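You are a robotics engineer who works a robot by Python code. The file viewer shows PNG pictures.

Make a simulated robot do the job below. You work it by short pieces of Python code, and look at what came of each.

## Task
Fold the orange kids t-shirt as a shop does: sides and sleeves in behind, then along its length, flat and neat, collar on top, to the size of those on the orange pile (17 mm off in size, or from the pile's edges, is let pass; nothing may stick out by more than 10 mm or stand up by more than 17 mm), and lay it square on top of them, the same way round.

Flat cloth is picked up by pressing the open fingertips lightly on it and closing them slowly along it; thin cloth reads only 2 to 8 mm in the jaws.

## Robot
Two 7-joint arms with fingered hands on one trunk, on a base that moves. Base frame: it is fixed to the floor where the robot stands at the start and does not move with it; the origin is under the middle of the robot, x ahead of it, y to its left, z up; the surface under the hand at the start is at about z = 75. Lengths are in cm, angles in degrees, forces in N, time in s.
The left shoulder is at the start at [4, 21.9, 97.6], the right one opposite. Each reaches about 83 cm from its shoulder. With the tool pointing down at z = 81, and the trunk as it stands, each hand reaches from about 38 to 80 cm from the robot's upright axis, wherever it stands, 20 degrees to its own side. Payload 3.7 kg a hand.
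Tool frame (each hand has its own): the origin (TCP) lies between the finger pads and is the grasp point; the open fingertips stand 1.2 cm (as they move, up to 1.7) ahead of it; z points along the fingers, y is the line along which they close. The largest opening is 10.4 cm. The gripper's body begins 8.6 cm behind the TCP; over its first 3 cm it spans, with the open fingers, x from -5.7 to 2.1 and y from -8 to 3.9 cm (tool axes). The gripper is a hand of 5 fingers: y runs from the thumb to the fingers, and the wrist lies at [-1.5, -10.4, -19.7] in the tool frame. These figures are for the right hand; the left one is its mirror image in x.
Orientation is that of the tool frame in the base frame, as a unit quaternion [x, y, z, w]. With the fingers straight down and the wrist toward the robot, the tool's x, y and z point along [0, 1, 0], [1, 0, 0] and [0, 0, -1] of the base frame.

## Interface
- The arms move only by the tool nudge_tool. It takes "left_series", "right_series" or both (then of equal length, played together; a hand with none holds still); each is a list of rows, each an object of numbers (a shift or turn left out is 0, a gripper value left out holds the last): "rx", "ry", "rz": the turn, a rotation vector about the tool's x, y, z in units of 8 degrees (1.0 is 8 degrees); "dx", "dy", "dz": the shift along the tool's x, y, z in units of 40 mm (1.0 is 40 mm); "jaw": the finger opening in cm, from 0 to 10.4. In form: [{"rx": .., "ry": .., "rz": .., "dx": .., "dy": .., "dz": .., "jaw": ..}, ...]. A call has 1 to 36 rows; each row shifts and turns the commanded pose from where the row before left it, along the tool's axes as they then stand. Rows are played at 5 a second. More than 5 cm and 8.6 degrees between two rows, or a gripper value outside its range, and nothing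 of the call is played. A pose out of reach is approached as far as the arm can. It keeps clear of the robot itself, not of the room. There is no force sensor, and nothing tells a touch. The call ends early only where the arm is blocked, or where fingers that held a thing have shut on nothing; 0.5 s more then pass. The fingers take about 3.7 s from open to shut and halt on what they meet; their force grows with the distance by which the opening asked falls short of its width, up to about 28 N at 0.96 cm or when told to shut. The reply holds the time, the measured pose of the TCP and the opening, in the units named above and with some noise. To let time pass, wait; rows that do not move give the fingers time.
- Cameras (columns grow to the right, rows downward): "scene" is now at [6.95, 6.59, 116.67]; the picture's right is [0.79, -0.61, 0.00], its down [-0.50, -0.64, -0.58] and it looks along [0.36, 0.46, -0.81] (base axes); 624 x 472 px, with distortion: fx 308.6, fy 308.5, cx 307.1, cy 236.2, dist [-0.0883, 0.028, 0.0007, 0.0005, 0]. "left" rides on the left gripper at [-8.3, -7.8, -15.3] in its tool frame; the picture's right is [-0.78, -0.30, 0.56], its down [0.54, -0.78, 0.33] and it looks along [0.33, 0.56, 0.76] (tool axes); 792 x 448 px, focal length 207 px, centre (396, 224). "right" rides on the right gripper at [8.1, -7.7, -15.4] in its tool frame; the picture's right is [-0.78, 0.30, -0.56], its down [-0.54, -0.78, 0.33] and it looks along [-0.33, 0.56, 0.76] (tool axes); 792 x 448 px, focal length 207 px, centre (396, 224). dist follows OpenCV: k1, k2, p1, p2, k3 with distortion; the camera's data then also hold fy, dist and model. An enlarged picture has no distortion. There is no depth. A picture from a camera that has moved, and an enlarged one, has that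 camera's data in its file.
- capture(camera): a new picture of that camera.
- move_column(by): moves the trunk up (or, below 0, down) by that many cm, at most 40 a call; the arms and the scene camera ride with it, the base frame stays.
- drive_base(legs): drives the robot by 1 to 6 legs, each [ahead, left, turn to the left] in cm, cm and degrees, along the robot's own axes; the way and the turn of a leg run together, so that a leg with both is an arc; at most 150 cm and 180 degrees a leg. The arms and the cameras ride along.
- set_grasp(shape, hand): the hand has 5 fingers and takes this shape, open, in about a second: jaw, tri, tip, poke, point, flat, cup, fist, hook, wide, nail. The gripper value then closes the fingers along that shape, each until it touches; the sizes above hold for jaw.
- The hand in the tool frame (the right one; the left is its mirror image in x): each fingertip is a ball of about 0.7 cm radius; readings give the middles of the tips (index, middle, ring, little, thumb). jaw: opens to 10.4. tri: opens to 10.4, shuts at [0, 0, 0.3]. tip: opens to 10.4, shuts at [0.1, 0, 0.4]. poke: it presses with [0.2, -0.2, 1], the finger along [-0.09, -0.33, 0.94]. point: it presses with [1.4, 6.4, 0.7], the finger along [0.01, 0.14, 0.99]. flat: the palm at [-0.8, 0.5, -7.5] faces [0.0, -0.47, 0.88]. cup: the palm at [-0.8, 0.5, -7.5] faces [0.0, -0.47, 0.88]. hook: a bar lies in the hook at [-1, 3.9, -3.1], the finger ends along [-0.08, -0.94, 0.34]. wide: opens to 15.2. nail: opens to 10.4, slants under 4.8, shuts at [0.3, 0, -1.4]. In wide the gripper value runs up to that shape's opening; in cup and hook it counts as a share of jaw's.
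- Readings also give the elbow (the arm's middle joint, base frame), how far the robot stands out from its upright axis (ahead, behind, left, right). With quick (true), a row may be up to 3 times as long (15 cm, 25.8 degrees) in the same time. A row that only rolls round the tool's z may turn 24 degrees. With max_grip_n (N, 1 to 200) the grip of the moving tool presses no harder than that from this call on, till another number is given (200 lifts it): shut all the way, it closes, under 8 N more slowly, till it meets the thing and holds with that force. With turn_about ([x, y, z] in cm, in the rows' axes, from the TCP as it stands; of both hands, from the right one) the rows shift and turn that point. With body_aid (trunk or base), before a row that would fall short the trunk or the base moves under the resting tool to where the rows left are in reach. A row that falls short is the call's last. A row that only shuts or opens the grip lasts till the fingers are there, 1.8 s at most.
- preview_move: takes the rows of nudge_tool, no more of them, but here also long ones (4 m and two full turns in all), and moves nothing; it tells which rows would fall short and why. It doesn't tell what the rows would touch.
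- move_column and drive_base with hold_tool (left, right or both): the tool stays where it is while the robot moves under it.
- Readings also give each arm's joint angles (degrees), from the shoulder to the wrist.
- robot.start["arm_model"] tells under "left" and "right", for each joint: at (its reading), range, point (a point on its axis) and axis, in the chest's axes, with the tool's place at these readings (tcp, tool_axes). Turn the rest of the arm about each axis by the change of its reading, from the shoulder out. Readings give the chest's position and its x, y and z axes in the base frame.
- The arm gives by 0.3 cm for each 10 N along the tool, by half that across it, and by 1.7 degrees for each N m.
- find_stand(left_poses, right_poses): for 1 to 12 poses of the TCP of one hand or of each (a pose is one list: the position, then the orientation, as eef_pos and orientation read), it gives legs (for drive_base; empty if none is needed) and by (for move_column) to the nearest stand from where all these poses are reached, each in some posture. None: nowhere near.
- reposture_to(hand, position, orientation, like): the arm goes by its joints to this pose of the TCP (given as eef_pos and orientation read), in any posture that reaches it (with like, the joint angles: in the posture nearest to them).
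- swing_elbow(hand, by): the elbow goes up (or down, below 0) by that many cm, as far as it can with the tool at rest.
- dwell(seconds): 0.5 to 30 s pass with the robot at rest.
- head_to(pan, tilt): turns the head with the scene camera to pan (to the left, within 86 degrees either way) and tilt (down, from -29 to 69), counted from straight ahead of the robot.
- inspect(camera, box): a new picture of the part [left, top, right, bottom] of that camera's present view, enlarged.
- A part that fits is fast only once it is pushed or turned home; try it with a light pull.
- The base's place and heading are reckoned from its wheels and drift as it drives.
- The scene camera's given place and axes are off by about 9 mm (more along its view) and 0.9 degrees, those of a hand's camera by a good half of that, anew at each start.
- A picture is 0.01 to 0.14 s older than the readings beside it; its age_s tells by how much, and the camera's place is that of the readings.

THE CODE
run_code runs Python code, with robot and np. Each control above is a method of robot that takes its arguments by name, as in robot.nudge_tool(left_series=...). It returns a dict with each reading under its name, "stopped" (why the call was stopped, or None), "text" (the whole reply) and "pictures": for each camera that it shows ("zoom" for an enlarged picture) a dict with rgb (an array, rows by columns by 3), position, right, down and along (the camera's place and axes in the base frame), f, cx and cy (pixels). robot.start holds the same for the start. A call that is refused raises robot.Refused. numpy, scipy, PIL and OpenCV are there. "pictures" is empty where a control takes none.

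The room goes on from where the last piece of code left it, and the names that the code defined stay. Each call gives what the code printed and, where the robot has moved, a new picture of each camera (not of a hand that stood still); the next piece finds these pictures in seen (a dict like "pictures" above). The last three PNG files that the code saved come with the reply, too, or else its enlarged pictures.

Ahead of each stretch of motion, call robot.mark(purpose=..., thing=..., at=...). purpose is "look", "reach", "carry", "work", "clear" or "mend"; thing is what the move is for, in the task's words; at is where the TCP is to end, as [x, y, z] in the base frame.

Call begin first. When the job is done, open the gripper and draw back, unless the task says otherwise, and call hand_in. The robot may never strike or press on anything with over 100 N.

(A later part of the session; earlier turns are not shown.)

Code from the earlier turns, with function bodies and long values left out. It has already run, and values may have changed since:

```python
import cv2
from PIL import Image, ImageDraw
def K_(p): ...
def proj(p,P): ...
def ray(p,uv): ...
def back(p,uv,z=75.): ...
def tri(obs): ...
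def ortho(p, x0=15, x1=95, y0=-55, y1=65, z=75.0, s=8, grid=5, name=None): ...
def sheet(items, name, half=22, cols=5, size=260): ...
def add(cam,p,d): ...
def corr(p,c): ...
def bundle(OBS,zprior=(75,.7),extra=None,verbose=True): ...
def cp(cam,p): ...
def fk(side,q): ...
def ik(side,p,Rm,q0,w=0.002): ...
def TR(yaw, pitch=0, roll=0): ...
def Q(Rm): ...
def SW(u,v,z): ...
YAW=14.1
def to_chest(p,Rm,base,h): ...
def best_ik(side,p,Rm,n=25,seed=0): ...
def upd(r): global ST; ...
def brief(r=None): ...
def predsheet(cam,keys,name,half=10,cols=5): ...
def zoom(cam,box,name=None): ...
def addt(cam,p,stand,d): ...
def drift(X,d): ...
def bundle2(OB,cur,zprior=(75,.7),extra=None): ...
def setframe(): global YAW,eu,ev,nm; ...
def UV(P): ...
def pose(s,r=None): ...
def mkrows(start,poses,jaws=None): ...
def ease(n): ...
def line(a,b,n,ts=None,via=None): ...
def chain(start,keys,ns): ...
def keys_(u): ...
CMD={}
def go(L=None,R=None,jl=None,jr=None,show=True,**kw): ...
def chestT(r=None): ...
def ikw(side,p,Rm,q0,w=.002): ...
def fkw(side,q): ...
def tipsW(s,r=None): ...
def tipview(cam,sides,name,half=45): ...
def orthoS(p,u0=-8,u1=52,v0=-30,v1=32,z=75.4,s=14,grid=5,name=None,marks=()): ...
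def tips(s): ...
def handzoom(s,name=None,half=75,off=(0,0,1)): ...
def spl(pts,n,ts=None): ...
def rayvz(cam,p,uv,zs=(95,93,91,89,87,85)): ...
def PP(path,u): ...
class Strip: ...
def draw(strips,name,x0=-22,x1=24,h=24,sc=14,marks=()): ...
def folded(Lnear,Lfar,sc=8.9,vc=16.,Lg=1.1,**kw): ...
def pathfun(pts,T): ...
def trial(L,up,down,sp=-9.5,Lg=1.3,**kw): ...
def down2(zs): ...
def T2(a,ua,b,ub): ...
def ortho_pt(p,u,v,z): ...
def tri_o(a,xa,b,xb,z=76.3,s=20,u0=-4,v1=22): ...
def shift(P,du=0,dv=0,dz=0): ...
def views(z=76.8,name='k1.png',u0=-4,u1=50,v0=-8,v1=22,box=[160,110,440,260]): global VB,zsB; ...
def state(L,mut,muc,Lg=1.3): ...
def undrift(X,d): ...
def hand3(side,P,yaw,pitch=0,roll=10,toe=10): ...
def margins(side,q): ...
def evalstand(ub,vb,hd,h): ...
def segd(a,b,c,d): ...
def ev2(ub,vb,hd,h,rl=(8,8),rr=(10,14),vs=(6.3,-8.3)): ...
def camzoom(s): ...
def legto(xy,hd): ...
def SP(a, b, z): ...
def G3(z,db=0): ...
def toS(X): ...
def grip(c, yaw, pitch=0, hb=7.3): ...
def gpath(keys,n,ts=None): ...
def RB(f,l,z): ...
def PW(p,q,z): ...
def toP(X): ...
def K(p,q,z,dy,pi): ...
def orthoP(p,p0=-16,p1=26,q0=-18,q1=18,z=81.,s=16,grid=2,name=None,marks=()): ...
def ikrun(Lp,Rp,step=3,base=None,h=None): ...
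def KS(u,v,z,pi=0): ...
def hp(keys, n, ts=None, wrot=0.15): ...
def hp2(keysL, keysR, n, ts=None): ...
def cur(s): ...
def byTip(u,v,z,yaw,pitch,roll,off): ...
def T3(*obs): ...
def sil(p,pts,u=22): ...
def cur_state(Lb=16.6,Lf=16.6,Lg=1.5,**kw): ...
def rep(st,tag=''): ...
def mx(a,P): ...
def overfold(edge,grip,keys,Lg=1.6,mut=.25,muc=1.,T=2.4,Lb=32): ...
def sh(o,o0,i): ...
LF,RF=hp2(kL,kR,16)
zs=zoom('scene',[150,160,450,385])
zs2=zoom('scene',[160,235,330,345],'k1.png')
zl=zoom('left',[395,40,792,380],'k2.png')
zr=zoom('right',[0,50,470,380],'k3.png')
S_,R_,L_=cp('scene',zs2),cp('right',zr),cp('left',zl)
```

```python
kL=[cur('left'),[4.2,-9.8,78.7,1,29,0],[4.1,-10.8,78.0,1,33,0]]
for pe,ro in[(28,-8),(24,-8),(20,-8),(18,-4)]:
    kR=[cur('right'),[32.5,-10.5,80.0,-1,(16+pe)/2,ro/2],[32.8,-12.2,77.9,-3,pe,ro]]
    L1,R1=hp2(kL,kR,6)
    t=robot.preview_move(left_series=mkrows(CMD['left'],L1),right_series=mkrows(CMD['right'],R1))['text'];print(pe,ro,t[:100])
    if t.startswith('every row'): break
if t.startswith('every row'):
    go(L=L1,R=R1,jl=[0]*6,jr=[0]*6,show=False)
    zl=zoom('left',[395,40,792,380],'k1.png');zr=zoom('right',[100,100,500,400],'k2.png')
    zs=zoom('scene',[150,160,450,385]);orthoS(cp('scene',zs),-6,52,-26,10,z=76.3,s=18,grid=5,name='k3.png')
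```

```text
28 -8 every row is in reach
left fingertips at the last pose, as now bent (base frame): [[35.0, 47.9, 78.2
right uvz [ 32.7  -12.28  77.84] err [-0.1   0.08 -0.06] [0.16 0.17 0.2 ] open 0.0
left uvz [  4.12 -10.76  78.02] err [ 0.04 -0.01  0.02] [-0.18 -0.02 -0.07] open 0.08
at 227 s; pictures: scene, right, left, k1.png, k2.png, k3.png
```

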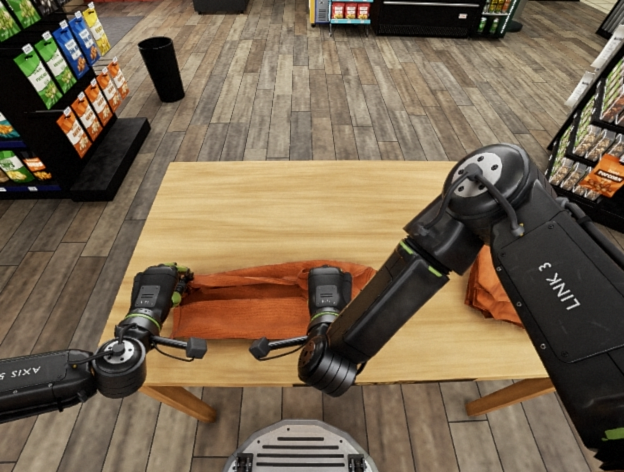

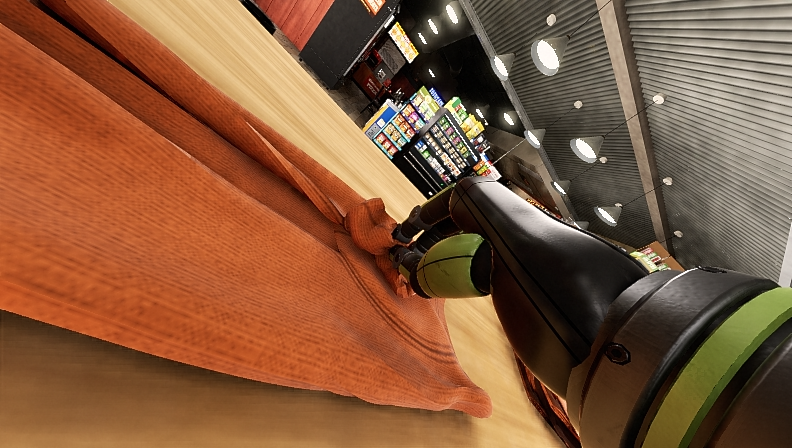

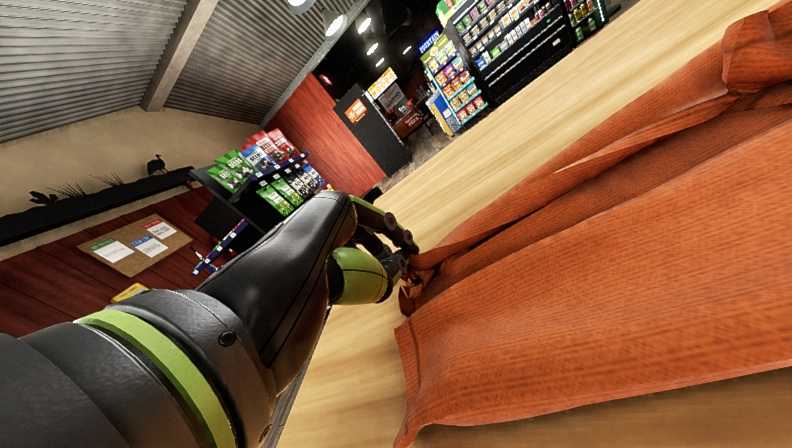

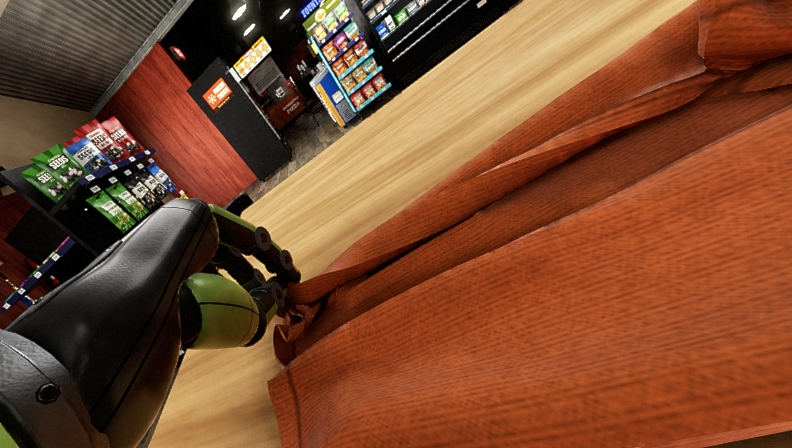

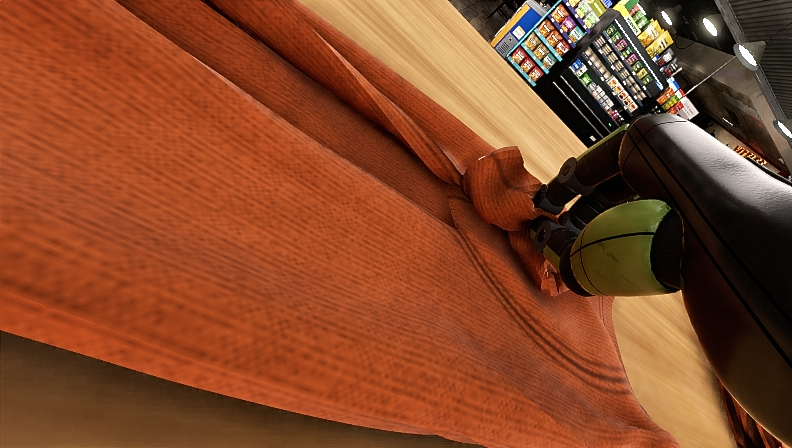

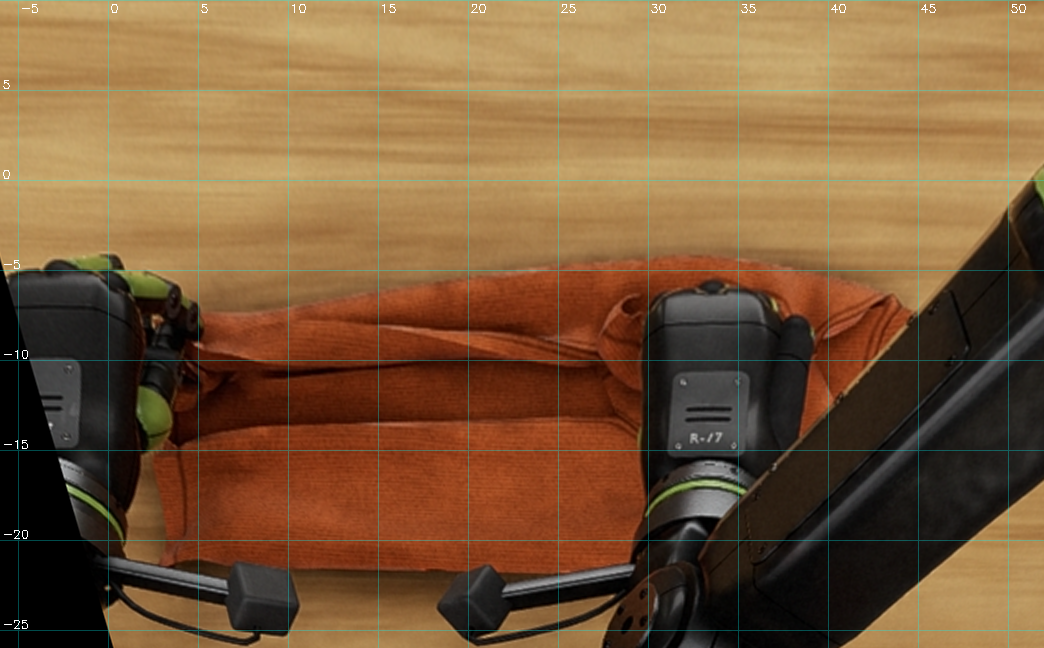

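```python
kL=[[4.1,-10.2,78.05,1,33,0],[4.1,-9.9,78.05,1,33,0],[4.1,-10.2,78.1,1,32,0],[4.1,-10.7,78.3,1,29,0],[4.1,-11.5,78.5,1,25,0],[4.1,-12.7,78.7,1,21,0],[4.1,-14,79.1,1,17,0],[4.1,-15.2,80,1,12,0],[4,-16,81.6,1,7,0],[3.8,-16.2,83.8,1,2,0],[3.4,-15.5,86,1,0,0],[3,-14.5,87.5,1,0,0]]
kR=[[33.1,-11.4,78.1,-3,28,-8],[33.3,-10.9,78.2,-3,28,-8],[33.3,-11.2,78.3,-3,27,-8],[33.3,-11.7,78.5,-3,25,-8],[33.2,-12.6,78.7,-3,22,-8],[33,-13.9,78.9,-3,18,-8],[32.8,-15.3,79.3,-3,14,-8],[32.8,-16.6,80.2,-3,10,-8],[33.3,-17.3,82,-3,6,-7],[35,-17,84.6,-3,2,-6],[38,-15.5,87,-4,0,-4],[41.5,-13.5,89,-5,0,-2],[45,-11.5,90,-6,0,0],[47,-10.5,90.3,-7,0,0]]
kL+=[[2.8,-14,88,1,0,0]]*2
mk=lambda k:[(SW(*x[:3]),TR(YAW-1+x[3],x[4],x[5])) for x in k]
LL,RR=mk(kL),mk(kR);js=[0,0,1.3,2.1,2.6]+[2.6]*9
t=robot.preview_move(left_series=mkrows(CMD['left'],LL),right_series=mkrows(CMD['right'],RR))['text'];print(t[:200],mx(CMD['left'],LL),mx(CMD['right'],RR))
if t.startswith('every row'):
    robot.mark(purpose='clear',thing='orange kids t-shirt (second side folded)',at=list(RR[-1][0]))
    go(L=LL,R=RR,jl=js,jr=js,show=False)
    zs=zoom('scene',[150,200,420,380],'k2.png');orthoS(cp('scene',zs),-6,52,-26,6,z=76.3,s=20,grid=5,name='k1.png')
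```

```text
every row is in reach
left fingertips at the last pose, as now bent (base frame): [[31.5, 48.4, 87.5], [30.2, 50.6, 87.9], [29.7, 52.2, 88.0], [29.6, 53.8, 89.2], [30.9, 49.3, 88.3]]
right fingertips  (np.float64(2.34), np.float64(5.0)) (np.float64(4.5), np.float64(4.12))
right uvz [ 46.95 -10.61  90.28] err [-0.12  0.02 -0.02] [-0.01  0.16 -0.04] open 2.54
left uvz [  2.87 -13.89  88.03] err [ 0.12 -0.04  0.03] [ 0.25 -0.05  0.  ] open 2.59
at 233 s; pictures: scene, right, left, k2.png, k1.png
```

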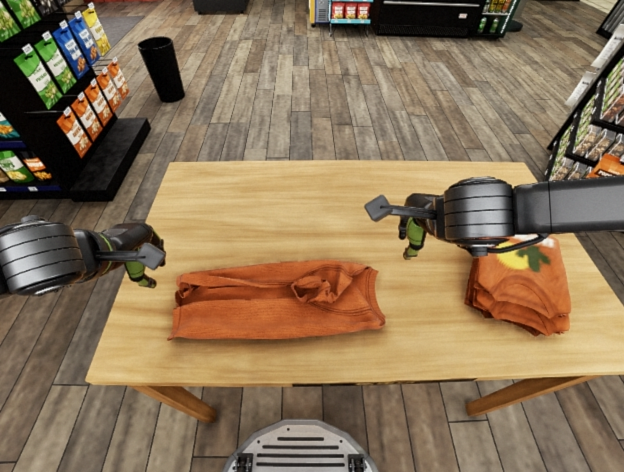

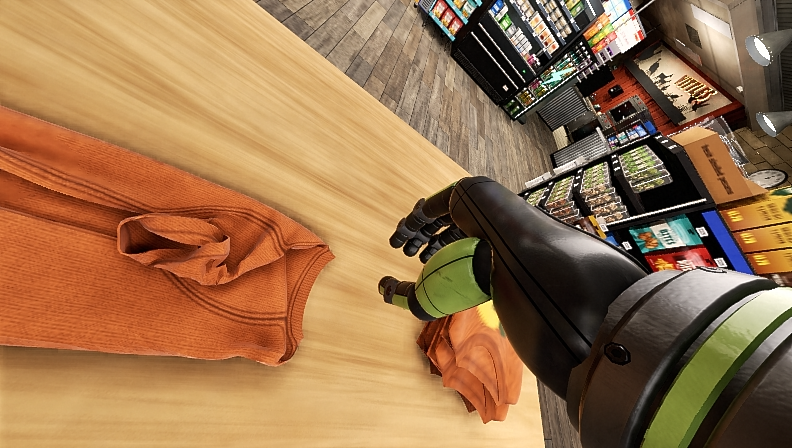

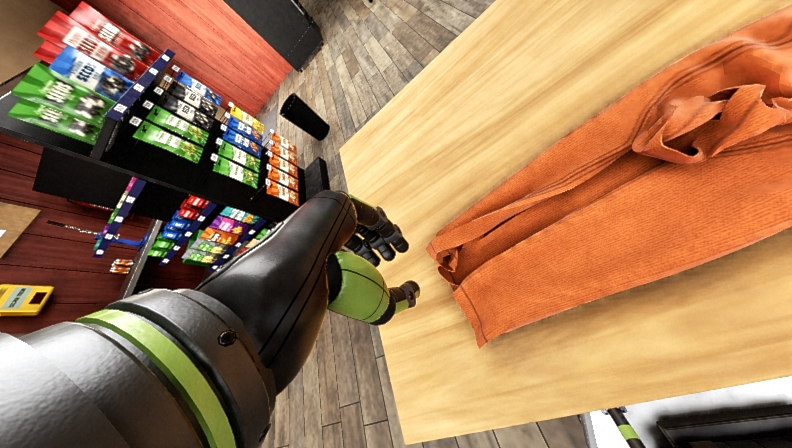

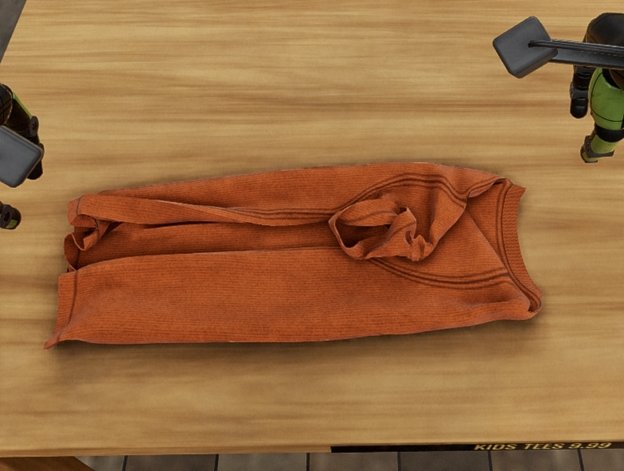

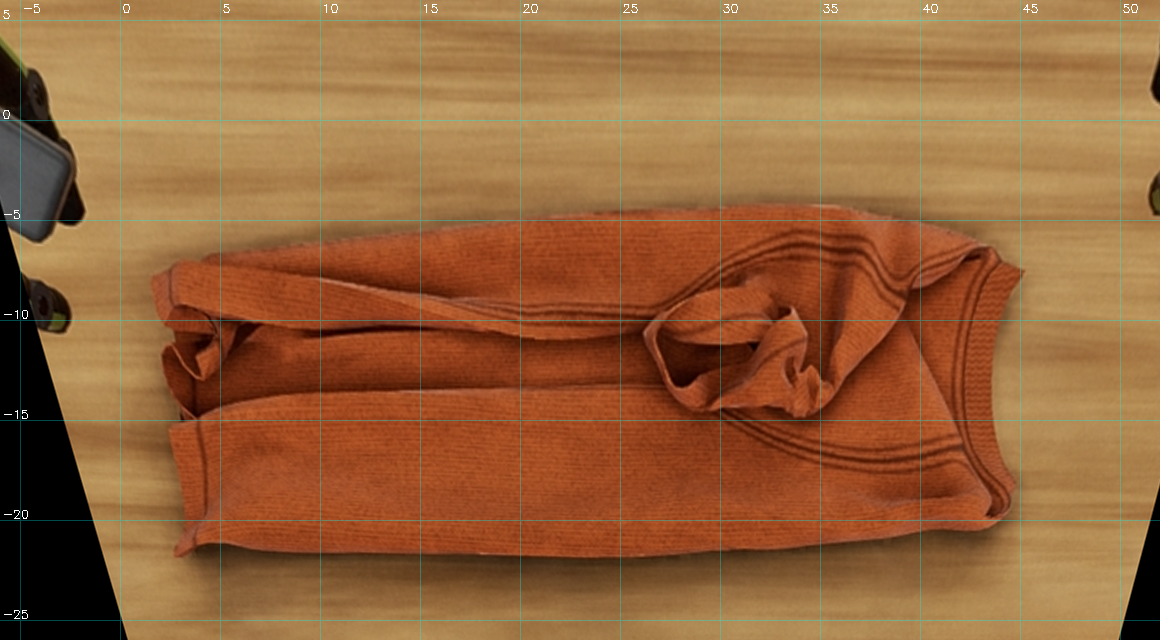

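```python
zr=zoom('right',[90,170,360,380],'k1.png');zl=zoom('left',[410,190,560,360],'k2.png');zs2=zoom('scene',[280,250,400,340],'k3.png')
```

```text
at 233 s; pictures: k1.png, k2.png, k3.png
```

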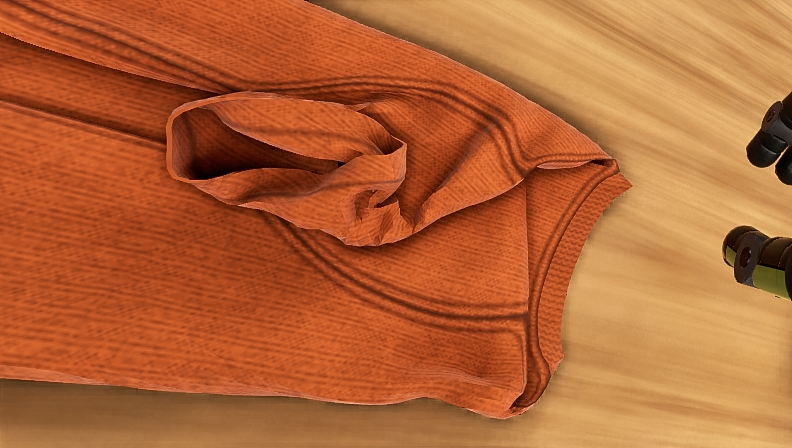

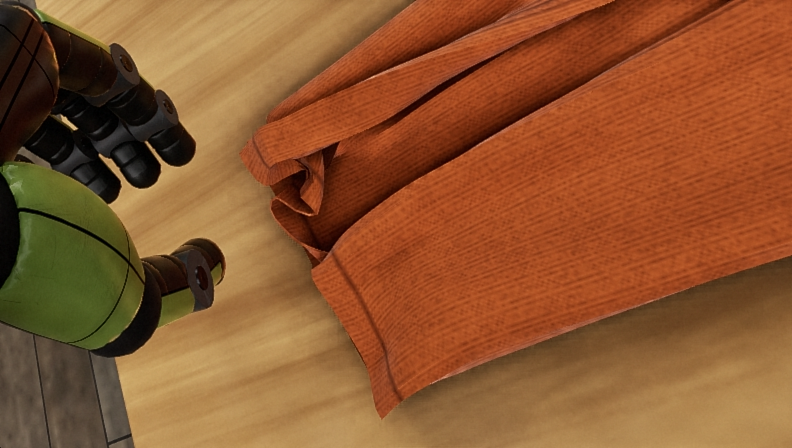

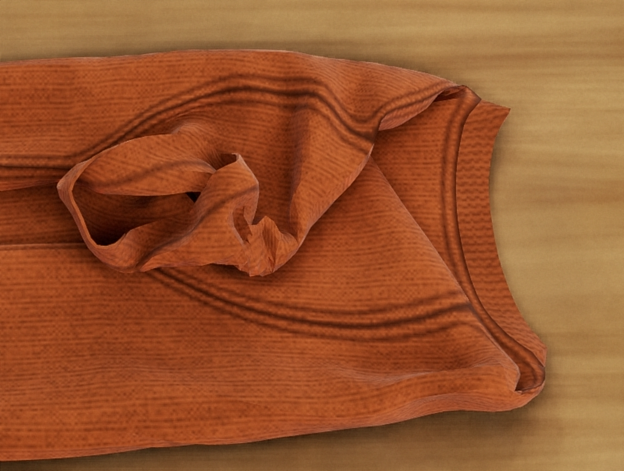

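```python
zs1=zoom('scene',[165,255,255,322],'k1.png');zl2=zoom('left',[610,50,792,180],'k2.png');zl3=zoom('left',[415,195,525,300],'k3.png')
```

```text
at 233 s; pictures: k1.png, k2.png, k3.png
```

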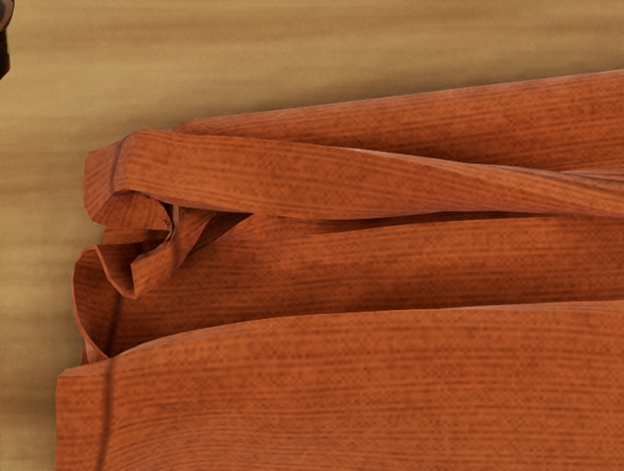

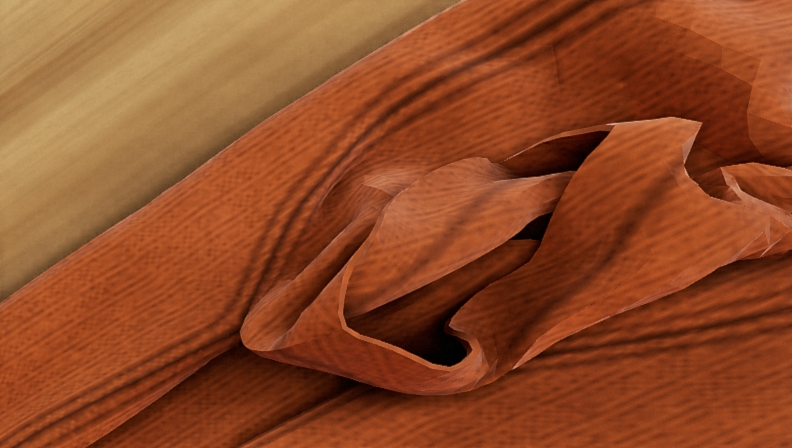

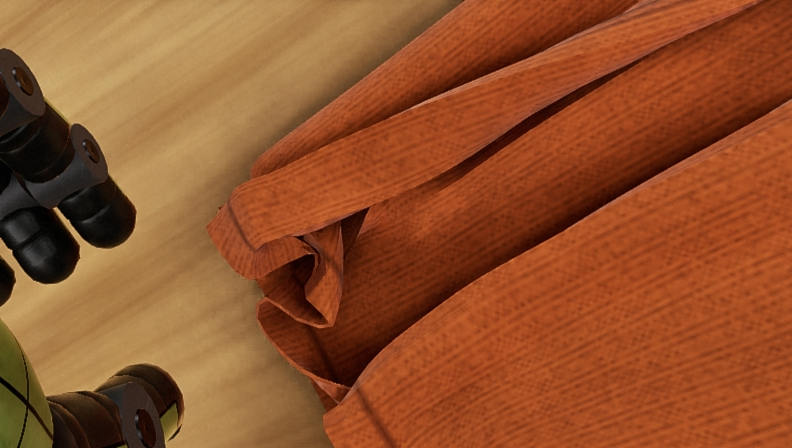

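```python
S2,R2,L2=cp('scene',zs2),cp('right',zr),cp('left',zl2);S1,L3=cp('scene',zs1),cp('left',zl3)
print('peak',T3((S2,(236,154)),(R2,(406,143)),(L2,(699,121))),T3((S2,(236,154)),(R2,(406,143))))
print('cuff low',T3((S2,(58,186)),(R2,(172,114)),(L2,(344,272))),T3((S2,(58,186)),(R2,(168,122))))
print('near lip',T3((S2,(105,248)),(R2,(190,180)),(L2,(455,367))))
print('crumple',T3((S2,(265,218)),(R2,(397,203)),(L2,(724,167))))
print('armhole top',T3((S2,(376,140)),(R2,(532,167))))
print('far neck',T3((S2,(510,108)),(R2,(631,186))),'rim end',T3((S2,(470,88)),(R2,(612,160))))
print('near shoulder',T3((S2,(518,390)),(R2,(512,408))),'near armhole',T3((S2,(467,300)),(R2,(527,318))))
print('hem corner',T3((S1,(85,154)),(L3,(208,231))))
print('stitch',T3((S1,(122,138)),(L3,(229,201))),T3((S1,(113,193)),(L3,(256,250))))
print('ruffle',T3((S1,(134,297)),(L3,(332,325))),T3((S1,(96,246)),(L3,(264,298))),T3((S1,(176,205)),(L3,(341,221))))
print('near flap',T3((S1,(58,376)),(L3,(324,417))))
print('band far',sil(S1,[(200,137),(340,147)],7),'\n',sil(L3,[(300,160),(410,110)],7))
print('band near',sil(S1,[(200,208),(340,219)],7),'\n',sil(L3,[(340,220),(450,170)],7))
print('rim',sil(S1,[(200,119),(340,103)],7),'\n',sil(L3,[(280,140),(400,50)],7))
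```

```text
peak (array([ 33.52, -11.32,  79.43]), np.float64(55.0)) (array([33.37, -9.88, 77.31]), np.float64(3.3))
cuff low (array([ 26.81, -12.26,  80.18]), np.float64(24.8)) (array([ 26.42, -12.22,  78.81]), np.float64(3.2))
near lip (array([ 28.05, -14.24,  77.94]), np.float64(7.6))
crumple (array([ 34.4 , -12.87,  77.46]), np.float64(10.7))
armhole top (array([39.34, -8.4 , 75.66]), np.float64(6.2))
far neck (array([45.24, -7.33, 75.98]), np.float64(3.7)) rim end (array([43.61, -6.16, 75.89]), np.float64(6.7))
near shoulder (array([ 43.08, -20.02,  76.96]), np.float64(4.9)) near armhole (array([ 42.08, -16.13,  76.29]), np.float64(0.5))
hem corner (array([ 2.68, -9.29, 78.66]), np.float64(2.1))
stitch (array([ 3.9 , -9.03, 79.15]), np.float64(2.8)) (array([  3.91, -10.75,  78.81]), np.float64(2.5))
ruffle (array([  4.6 , -13.39,  77.2 ]), np.float64(2.1)) (array([  2.91, -11.49,  76.86]), np.float64(1.4)) (array([  7.  , -12.46,  81.36]), np.float64(10.5))
near flap (array([  2.9 , -15.63,  76.81]), np.float64(6.8))
band far [(-6.9, 75.1), (-7.4, 76), (-8.0, 77), (-8.6, 78), (-9.1, 79)] 
 [(-7.2, 75.1), (-7.6, 76), (-8.1, 77), (-8.5, 78), (-9.0, 79)]
band near [(-9.5, 75.1), (-10.0, 76), (-10.5, 77), (-11.0, 78), (-11.5, 79)] 
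 [(-9.8, 75.1), (-10.2, 76), (-10.6, 77), (-10.9, 78), (-11.3, 79)]
rim [(-5.7, 75.1), (-6.3, 76), (-7.0, 77), (-7.6, 78), (-8.3, 79)] 
 [(-5.8, 75.1), (-6.3, 76), (-6.8, 77), (-7.4, 78), (-7.9, 79)]
at 233 s; pictures: none, as the robot has not moved
```

```python
def epi(pa,pts,others,zsr=(76,77,78,79,80)):
    ims=[np.ascontiguousarray(o['rgb']).copy() for o in others]
    cols=[(0,255,255),(0,255,0),(255,255,0),(255,255,255),(80,80,255),(255,0,255)]
    for k,pt in enumerate(pts):
        for z in zsr:
            X=back(pa,np.array([pt],float),z)[0]
            for im,o in zip(ims,others):
                q=proj(o,X);cv2.circle(im,(int(q[0]),int(q[1])),3,cols[k%6],-1);cv2.putText(im,'%d'%(z-70),(int(q[0])+4,int(q[1])),0,.4,cols[k%6],1)
        print(pt,[UV(back(pa,np.array([pt],float),z)[0]).round(1).tolist() for z in (zsr[0],zsr[-1])])
    return ims
ims=epi(S2,[(236,154),(58,186),(190,135),(262,275),(105,248)],[L2,R2])
Image.fromarray(np.vstack(ims)).save('k1.png')
```

```text
(236, 154) [[33.6, -9.3, 76.0], [33.2, -11.6, 80.0]]
(58, 186) [[26.2, -10.6, 76.0], [26.4, -12.8, 80.0]]
(190, 135) [[31.8, -8.3, 76.0], [31.5, -10.7, 80.0]]
(262, 275) [[34.3, -14.7, 76.0], [33.8, -16.6, 80.0]]
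(105, 248) [[28.1, -13.4, 76.0], [28.1, -15.4, 80.0]]
at 233 s; pictures: k1.png
```

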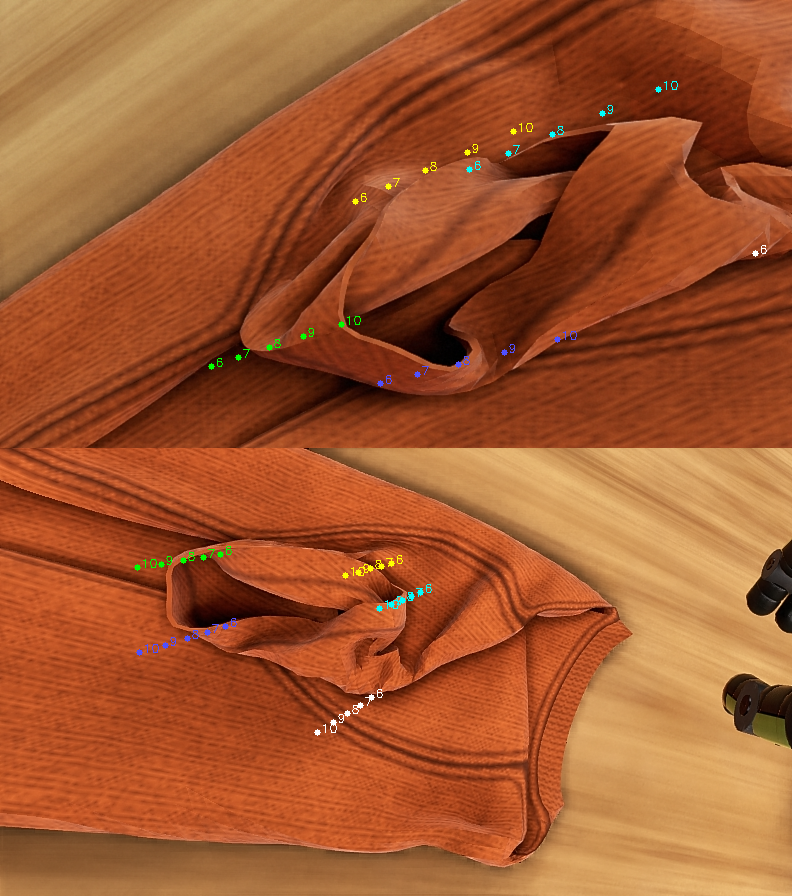

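```python
offL=[.25,3.75,.42];offR=[-.25,3.75,.42]
kL=[cur('left'),byTip(5.5,-6.5,83.5,0,-16,0,offL),byTip(6.2,-5.8,78.6,0,-25,0,offL)]
kR=[cur('right'),byTip(35,-6.5,84.5,-2,-16,0,offR),byTip(31.7,-7.2,78.5,0,-25,0,offR)]
L1,R1=hp2(kL,kR,10)
kL2=[kL[-1],byTip(6.2,-8,78.1,0,-25,0,offL),byTip(6.2,-10.2,77.5,0,-25,0,offL),byTip(6.2,-11.6,76.8,0,-25,0,offL),byTip(6.2,-12.2,76.45,0,-25,0,offL)]
kR2=[kR[-1],byTip(31.7,-9.5,77.9,0,-25,0,offR),byTip(31.7,-13,77.7,0,-25,0,offR),byTip(31.7,-16,77.2,0,-25,0,offR),byTip(31.7,-17.8,76.9,0,-25,0,offR)]
L2,R2_=hp2(kL2,kR2,9)
LL=L1+L2;RR=R1+R2_
t=robot.preview_move(left_series=mkrows(CMD['left'],LL),right_series=mkrows(CMD['right'],RR))['text'];print(t[:200],mx(CMD['left'],LL),mx(CMD['right'],RR))
js=[3.2,3.8,4.4,5,5.5]+[6]*14
if t.startswith('every row'):
    robot.mark(purpose='work',thing='orange kids t-shirt (brush the sleeve and hem edge flat)',at=list(RR[-1][0]))
    go(L=LL,R=RR,jl=js,jr=js,show=False)
    zl=handzoom('left','k1.png',half=110);zr=handzoom('right','k2.png',half=110)
    zs=zoom('scene',[150,200,420,380]);orthoS(cp('scene',zs),-6,52,-26,6,z=76.3,s=20,grid=5,name='k3.png')
```

```text
every row is in reach
left fingertips at the last pose, as now bent (base frame): [[31.3, 45.4, 77.2], [30.9, 47.1, 77.2], [30.8, 48.7, 77.6], [31.1, 50.4, 78.6], [27.6, 45.3, 79.0]]
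right fingertips  (np.float64(1.49), np.float64(3.31)) (np.float64(2.5), np.float64(3.43))
right uvz [ 31.35 -21.07  78.83] err [-0.06  0.03 -0.04] [-0.21 -0.13  0.13] open 5.99
left uvz [  6.45 -15.29  78.45] err [ 0.14 -0.02  0.03] [-0.07 -0.14  0.01] open 5.83
at 237 s; pictures: scene, right, left, k1.png, k2.png, k3.png
```

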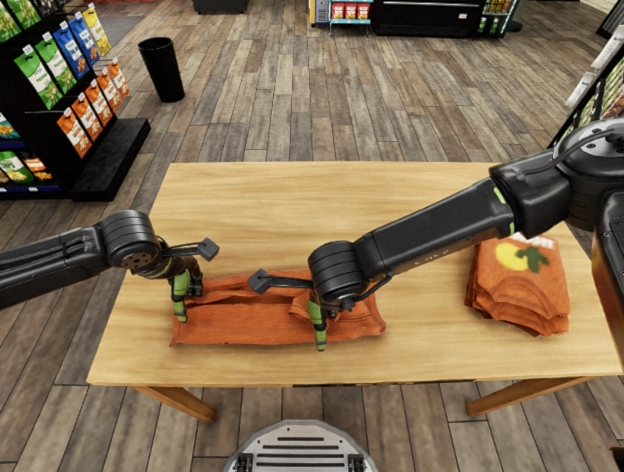

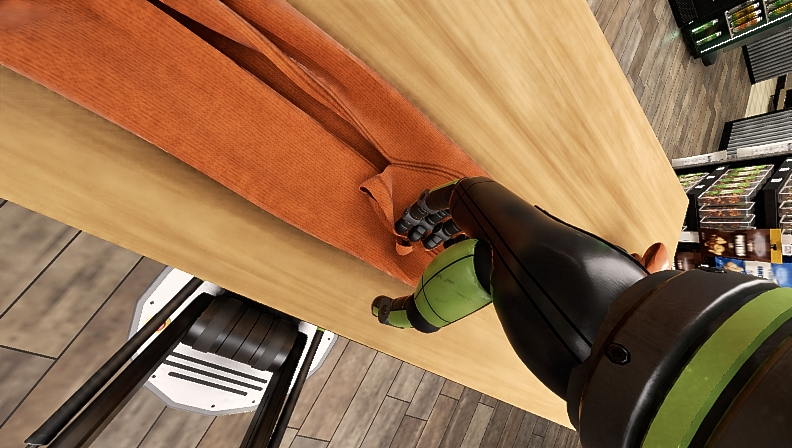

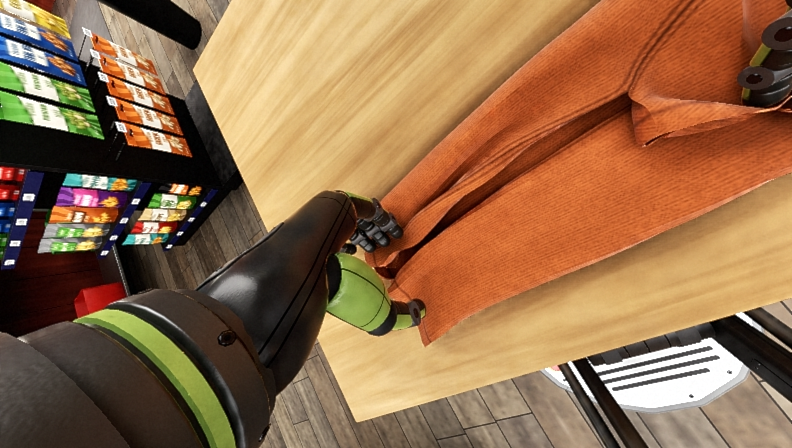

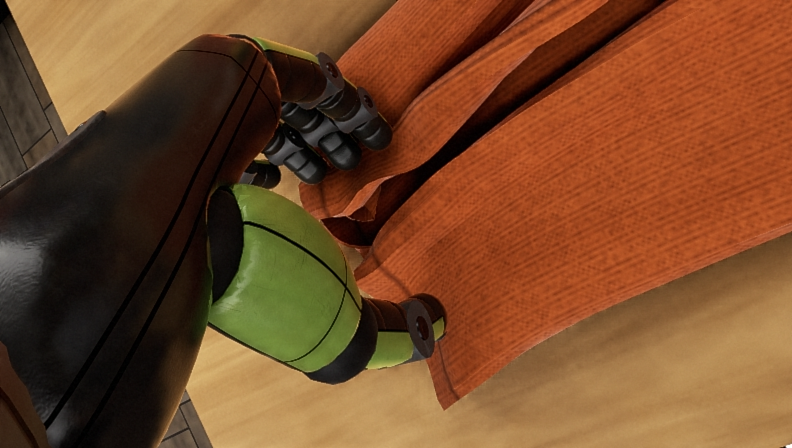

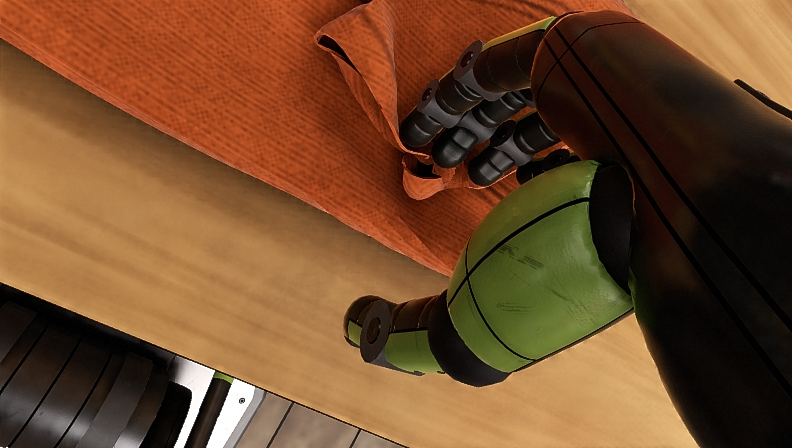

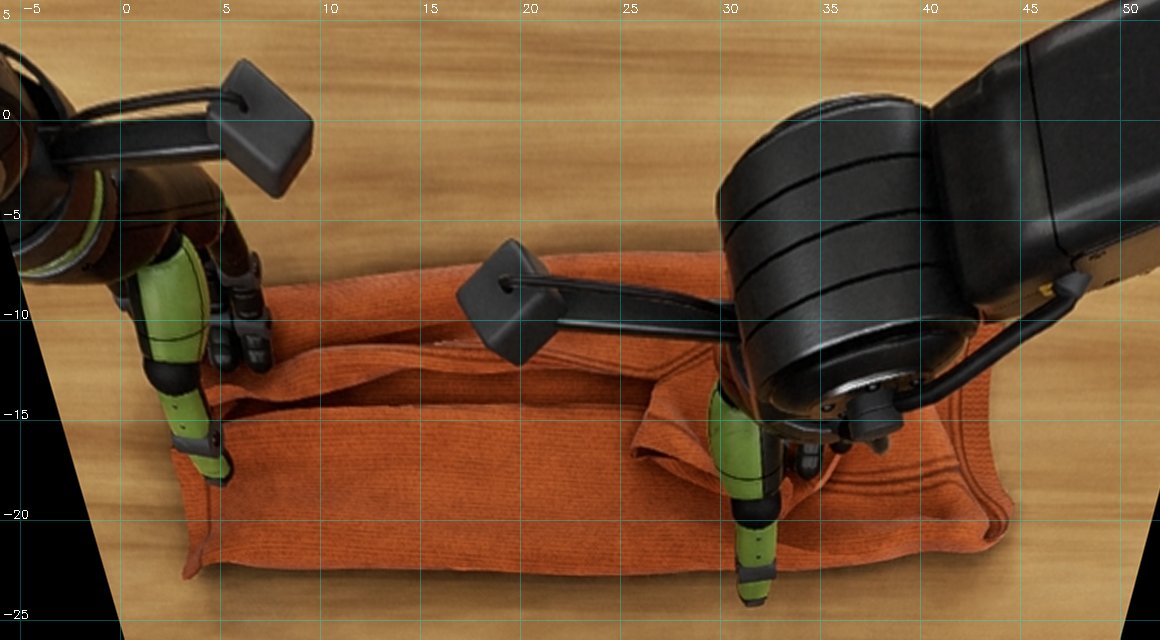

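```python
kL=[cur('left'),byTip(6.2,-11.7,76.6,0,-25,0,offL),byTip(6,-11,78.5,0,-23,0,offL),byTip(4,-10,85,0,-14,0,offL)]
kR=[cur('right'),byTip(32,-16,76.95,0,-25,0,offR),byTip(32.8,-14.5,78.8,0,-24,0,offR),byTip(45,-9,87,0,-14,0,offR)]
L1,R1=hp2(kL,kR,11)
robot.mark(purpose='clear',thing='orange kids t-shirt',at=list(R1[-1][0]))
go(L=L1,R=R1,jl=[6]*11,jr=[6]*11,show=False)
zs=zoom('scene',[150,200,420,380]);orthoS(cp('scene',zs),-6,52,-28,2,z=76.3,s=20,grid=5,name='k1.png')
zl=zoom('left',[400,100,792,380],'k2.png');zr=zoom('right',[40,130,400,400],'k3.png')
```

```text
right uvz [ 44.71 -12.67  88.24] err [-0.13 -0.06 -0.07] [ 0.13  0.22 -0.06] open 5.99
left uvz [  4.28 -13.51  86.34] err [ 0.05 -0.08  0.03] [-0.1   0.12 -0.03] open 5.97
at 240 s; pictures: scene, right, left, k1.png, k2.png, k3.png
```

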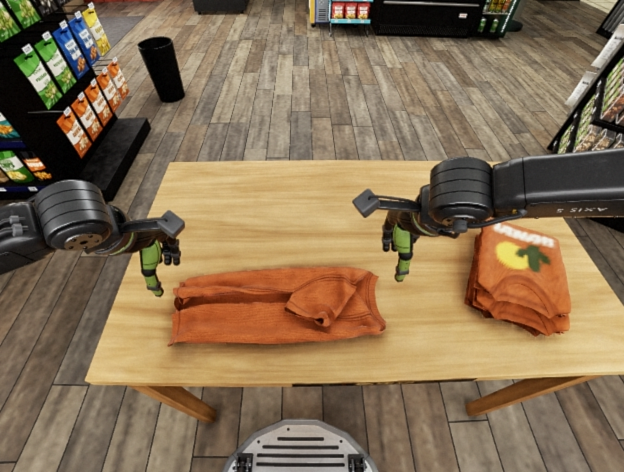

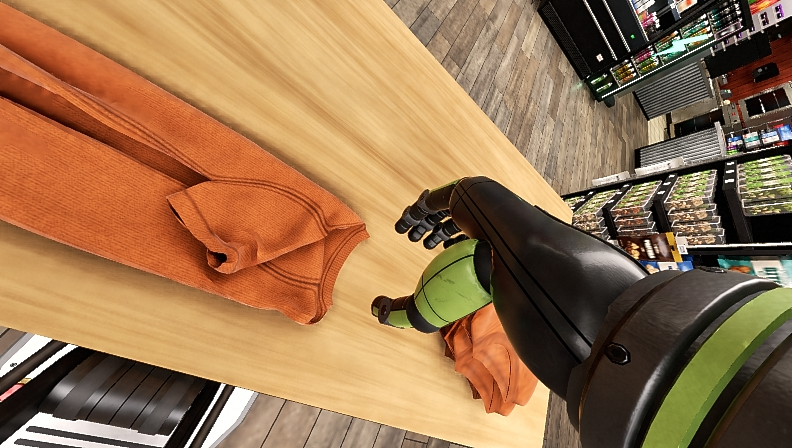

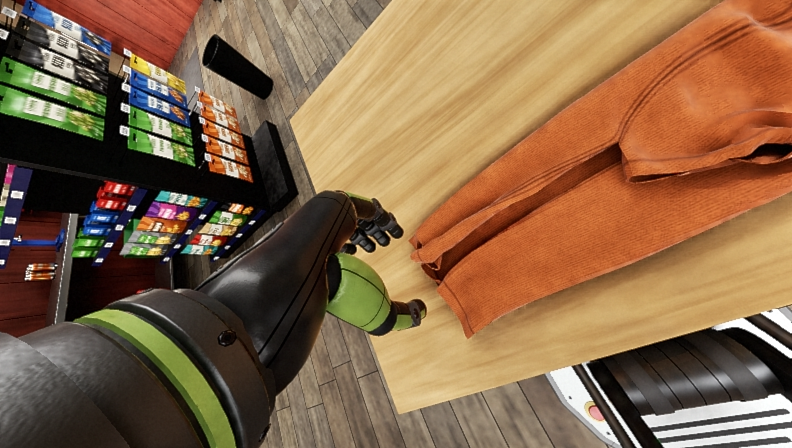

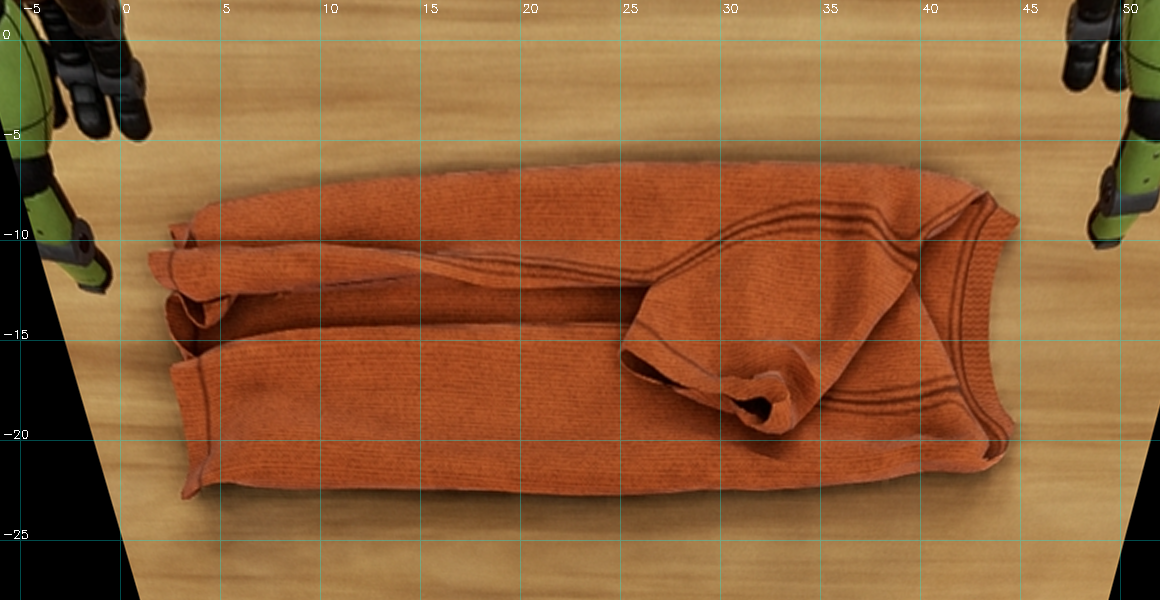

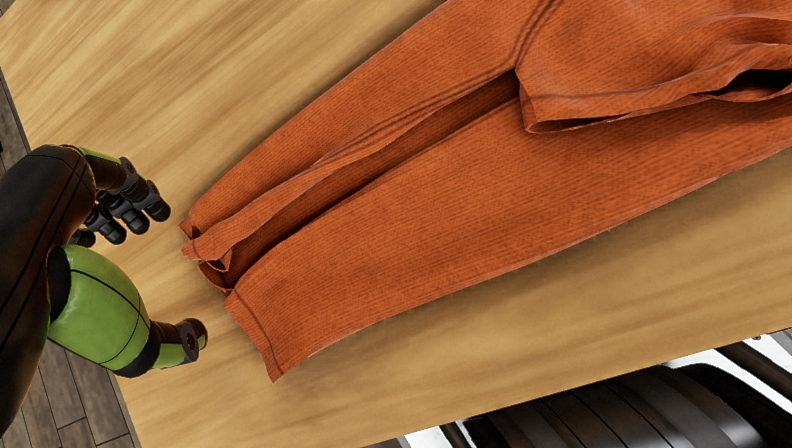

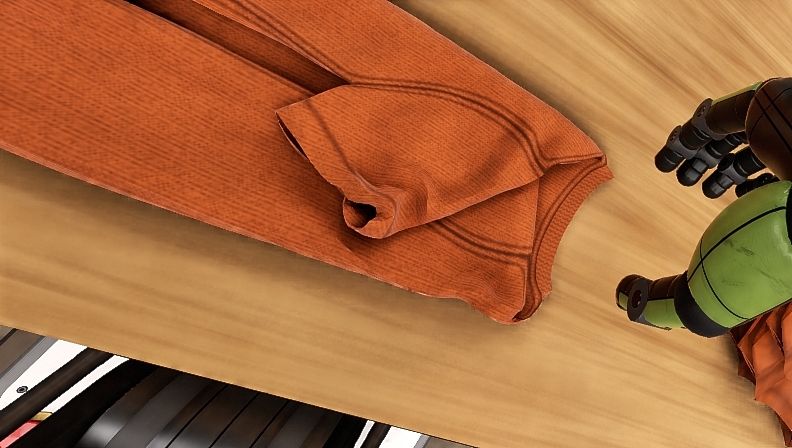

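```python
kL=[cur('left'),[13,-14.3,83.5,-3,-5,0],[17,-14.45,78.8,-5,0,0]];kR=[cur('right'),[40,-14,83.5,3,-5,0],[38.5,-14.1,78.8,5,0,0]]
L1,R1=hp2(kL,kR,7)
L2,R2_=hp2([kL[-1],[17,-14.45,76.6,-5,0,0]],[kR[-1],[38.5,-14.1,76.62,5,0,0]],3,ts=[.55,.9,1])
ikrun(L1+L2,R1+R2_,step=5)
t=robot.preview_move(left_series=mkrows(CMD['left'],L1+L2),right_series=mkrows(CMD['right'],R1+R2_))['text'];print(t[:100])
robot.mark(purpose='work',thing='orange kids t-shirt (smooth the strip to the width of the pile)',at=list(R2_[-1][0]))
go(L=L1+L2,R=R1+R2_,jl=[6.4]+[6.8]*9,jr=[6.5]*10,show=False)
print(UV(tipsW('left')),UV(tipsW('right')))
zl=handzoom('left','k1.png',half=130);zr=handzoom('right','k2.png',half=130)
```

```text
[ 58.  47. -82. 129.  30. -84.  79.] [  95.   36. -124.  126. -144.   66.  -76.] 0.01 arms 24.4 cams 9.0
[ 52.  42. -87. 123.  17. -79.  82.] [  87.   33. -127.  122. -156.   66.  -71.] 0.0 arms 21.5 cams 6.6
every row is in reach
left fingertips at the last pose, as now bent (base frame): [[36.6, 35.4, 76.2
right uvz [ 38.44 -14.2   76.73] err [-0.11  0.04  0.11] [ 0.34 -0.11 -0.15] open 6.53
left uvz [ 17.11 -14.43  76.68] err [ 0.04 -0.11  0.08] [0.15 0.17 0.24] open 6.8
[[ 18.18 -10.41  76.28]
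 [ 16.47 -10.24  76.28]
 [ 14.88 -10.14  76.73]
 [ 13.28  -9.98  77.9 ]
 [ 16.68 -18.54  76.44]] [[ 37.54 -10.39  76.34]
 [ 39.27 -10.25  76.4 ]
 [ 40.92 -10.04  76.72]
 [ 42.47  -9.73  77.9 ]
 [ 38.73 -18.19  76.42]]
at 242 s; pictures: scene, right, left, k1.png, k2.png
```

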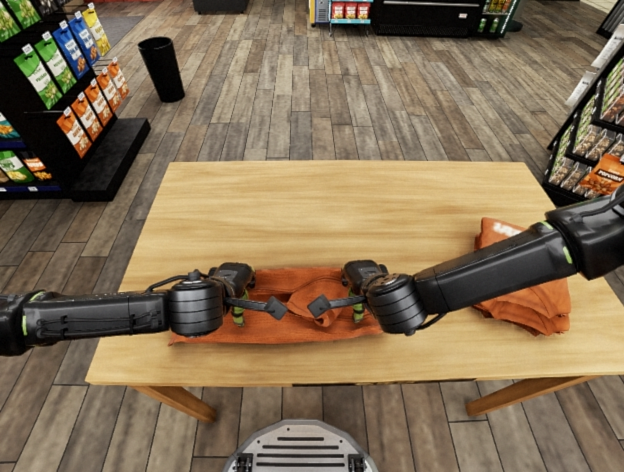

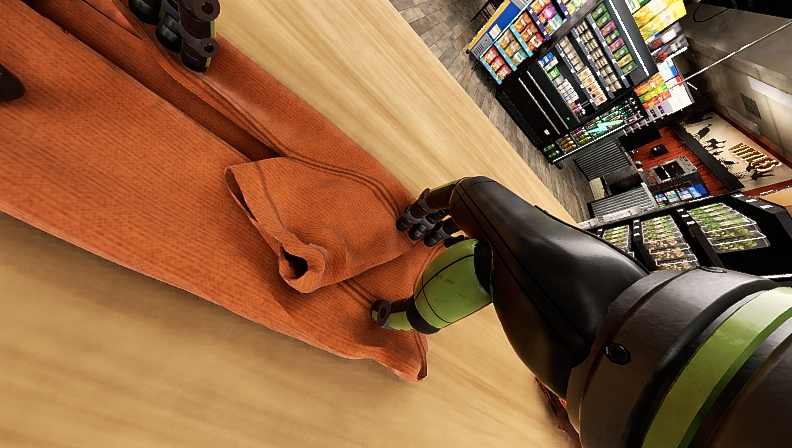

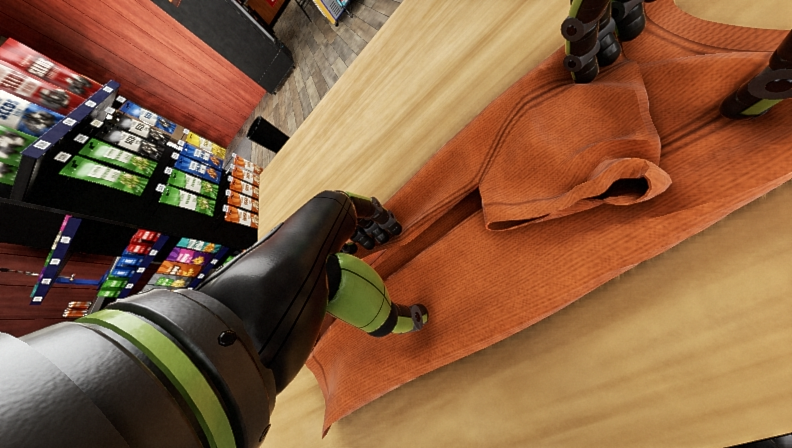

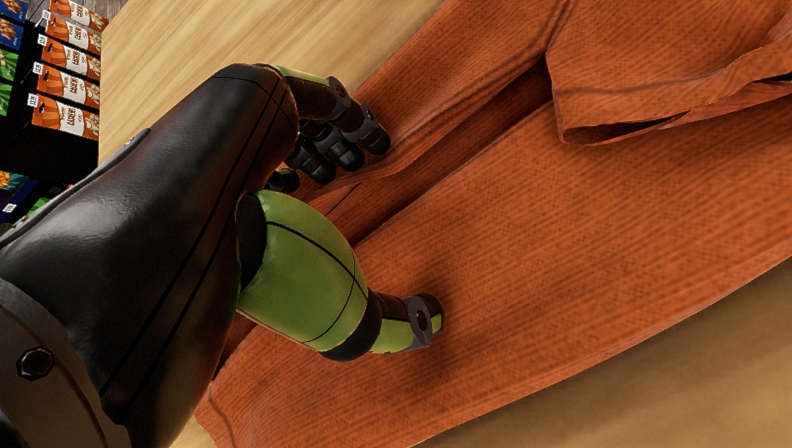

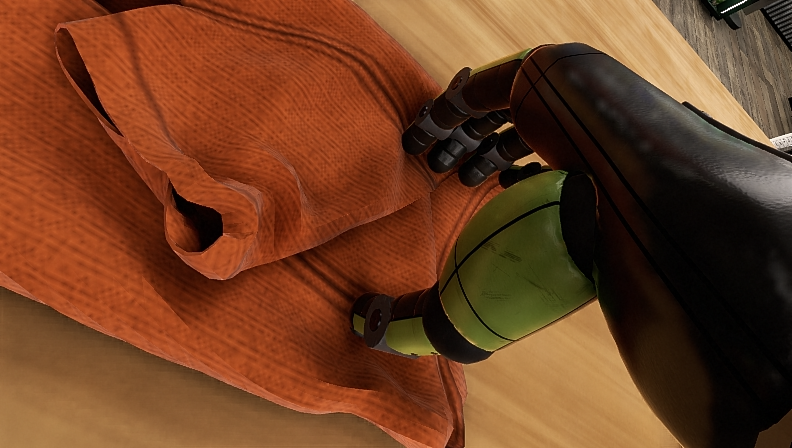

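```python
n=8;f=np.r_[0,np.arange(1,n)/(n-1)]
oL=6.8+3.0*f;oR=6.5+3.9*f
Lp=[(SW(17,-14.45-.7*x,76.48),TR(YAW-1-5,1.5)) for x in f]
Rp=[(SW(38.5+.3*x,-14.1,76.5),TR(YAW-1+5,1.5)) for x in f]
go(L=Lp,R=Rp,jl=list(oL),jr=list(oR),show=False)
print(UV(tipsW('left')),UV(tipsW('right')))
zl=zoom('left',[290,0,792,448],'k1.png');zr=zoom('right',[0,0,500,420],'k2.png')
zs=zoom('scene',[150,200,420,380]);orthoS(cp('scene',zs),-6,52,-28,2,z=76.3,s=20,grid=5,name='k3.png');
```

```text
right uvz [ 38.71 -14.17  76.51] err [-0.09  0.07  0.01] [ 0.14  0.29 -0.05] open 9.83
left uvz [ 17.09 -15.07  76.46] err [ 0.09 -0.07 -0.02] [0.29 0.3  0.24] open 9.29
[[ 18.3   -9.57  76.17]
 [ 16.56  -9.51  76.11]
 [ 14.84  -9.18  76.65]
 [ 13.3   -9.24  78.37]
 [ 16.51 -20.87  76.15]] [[ 37.74  -8.2   76.48]
 [ 39.37  -8.03  76.18]
 [ 41.04  -8.02  76.54]
 [ 42.66  -8.3   78.51]
 [ 39.02 -20.53  76.38]]
at 245 s; pictures: scene, right, left, k1.png, k2.png, k3.png
```

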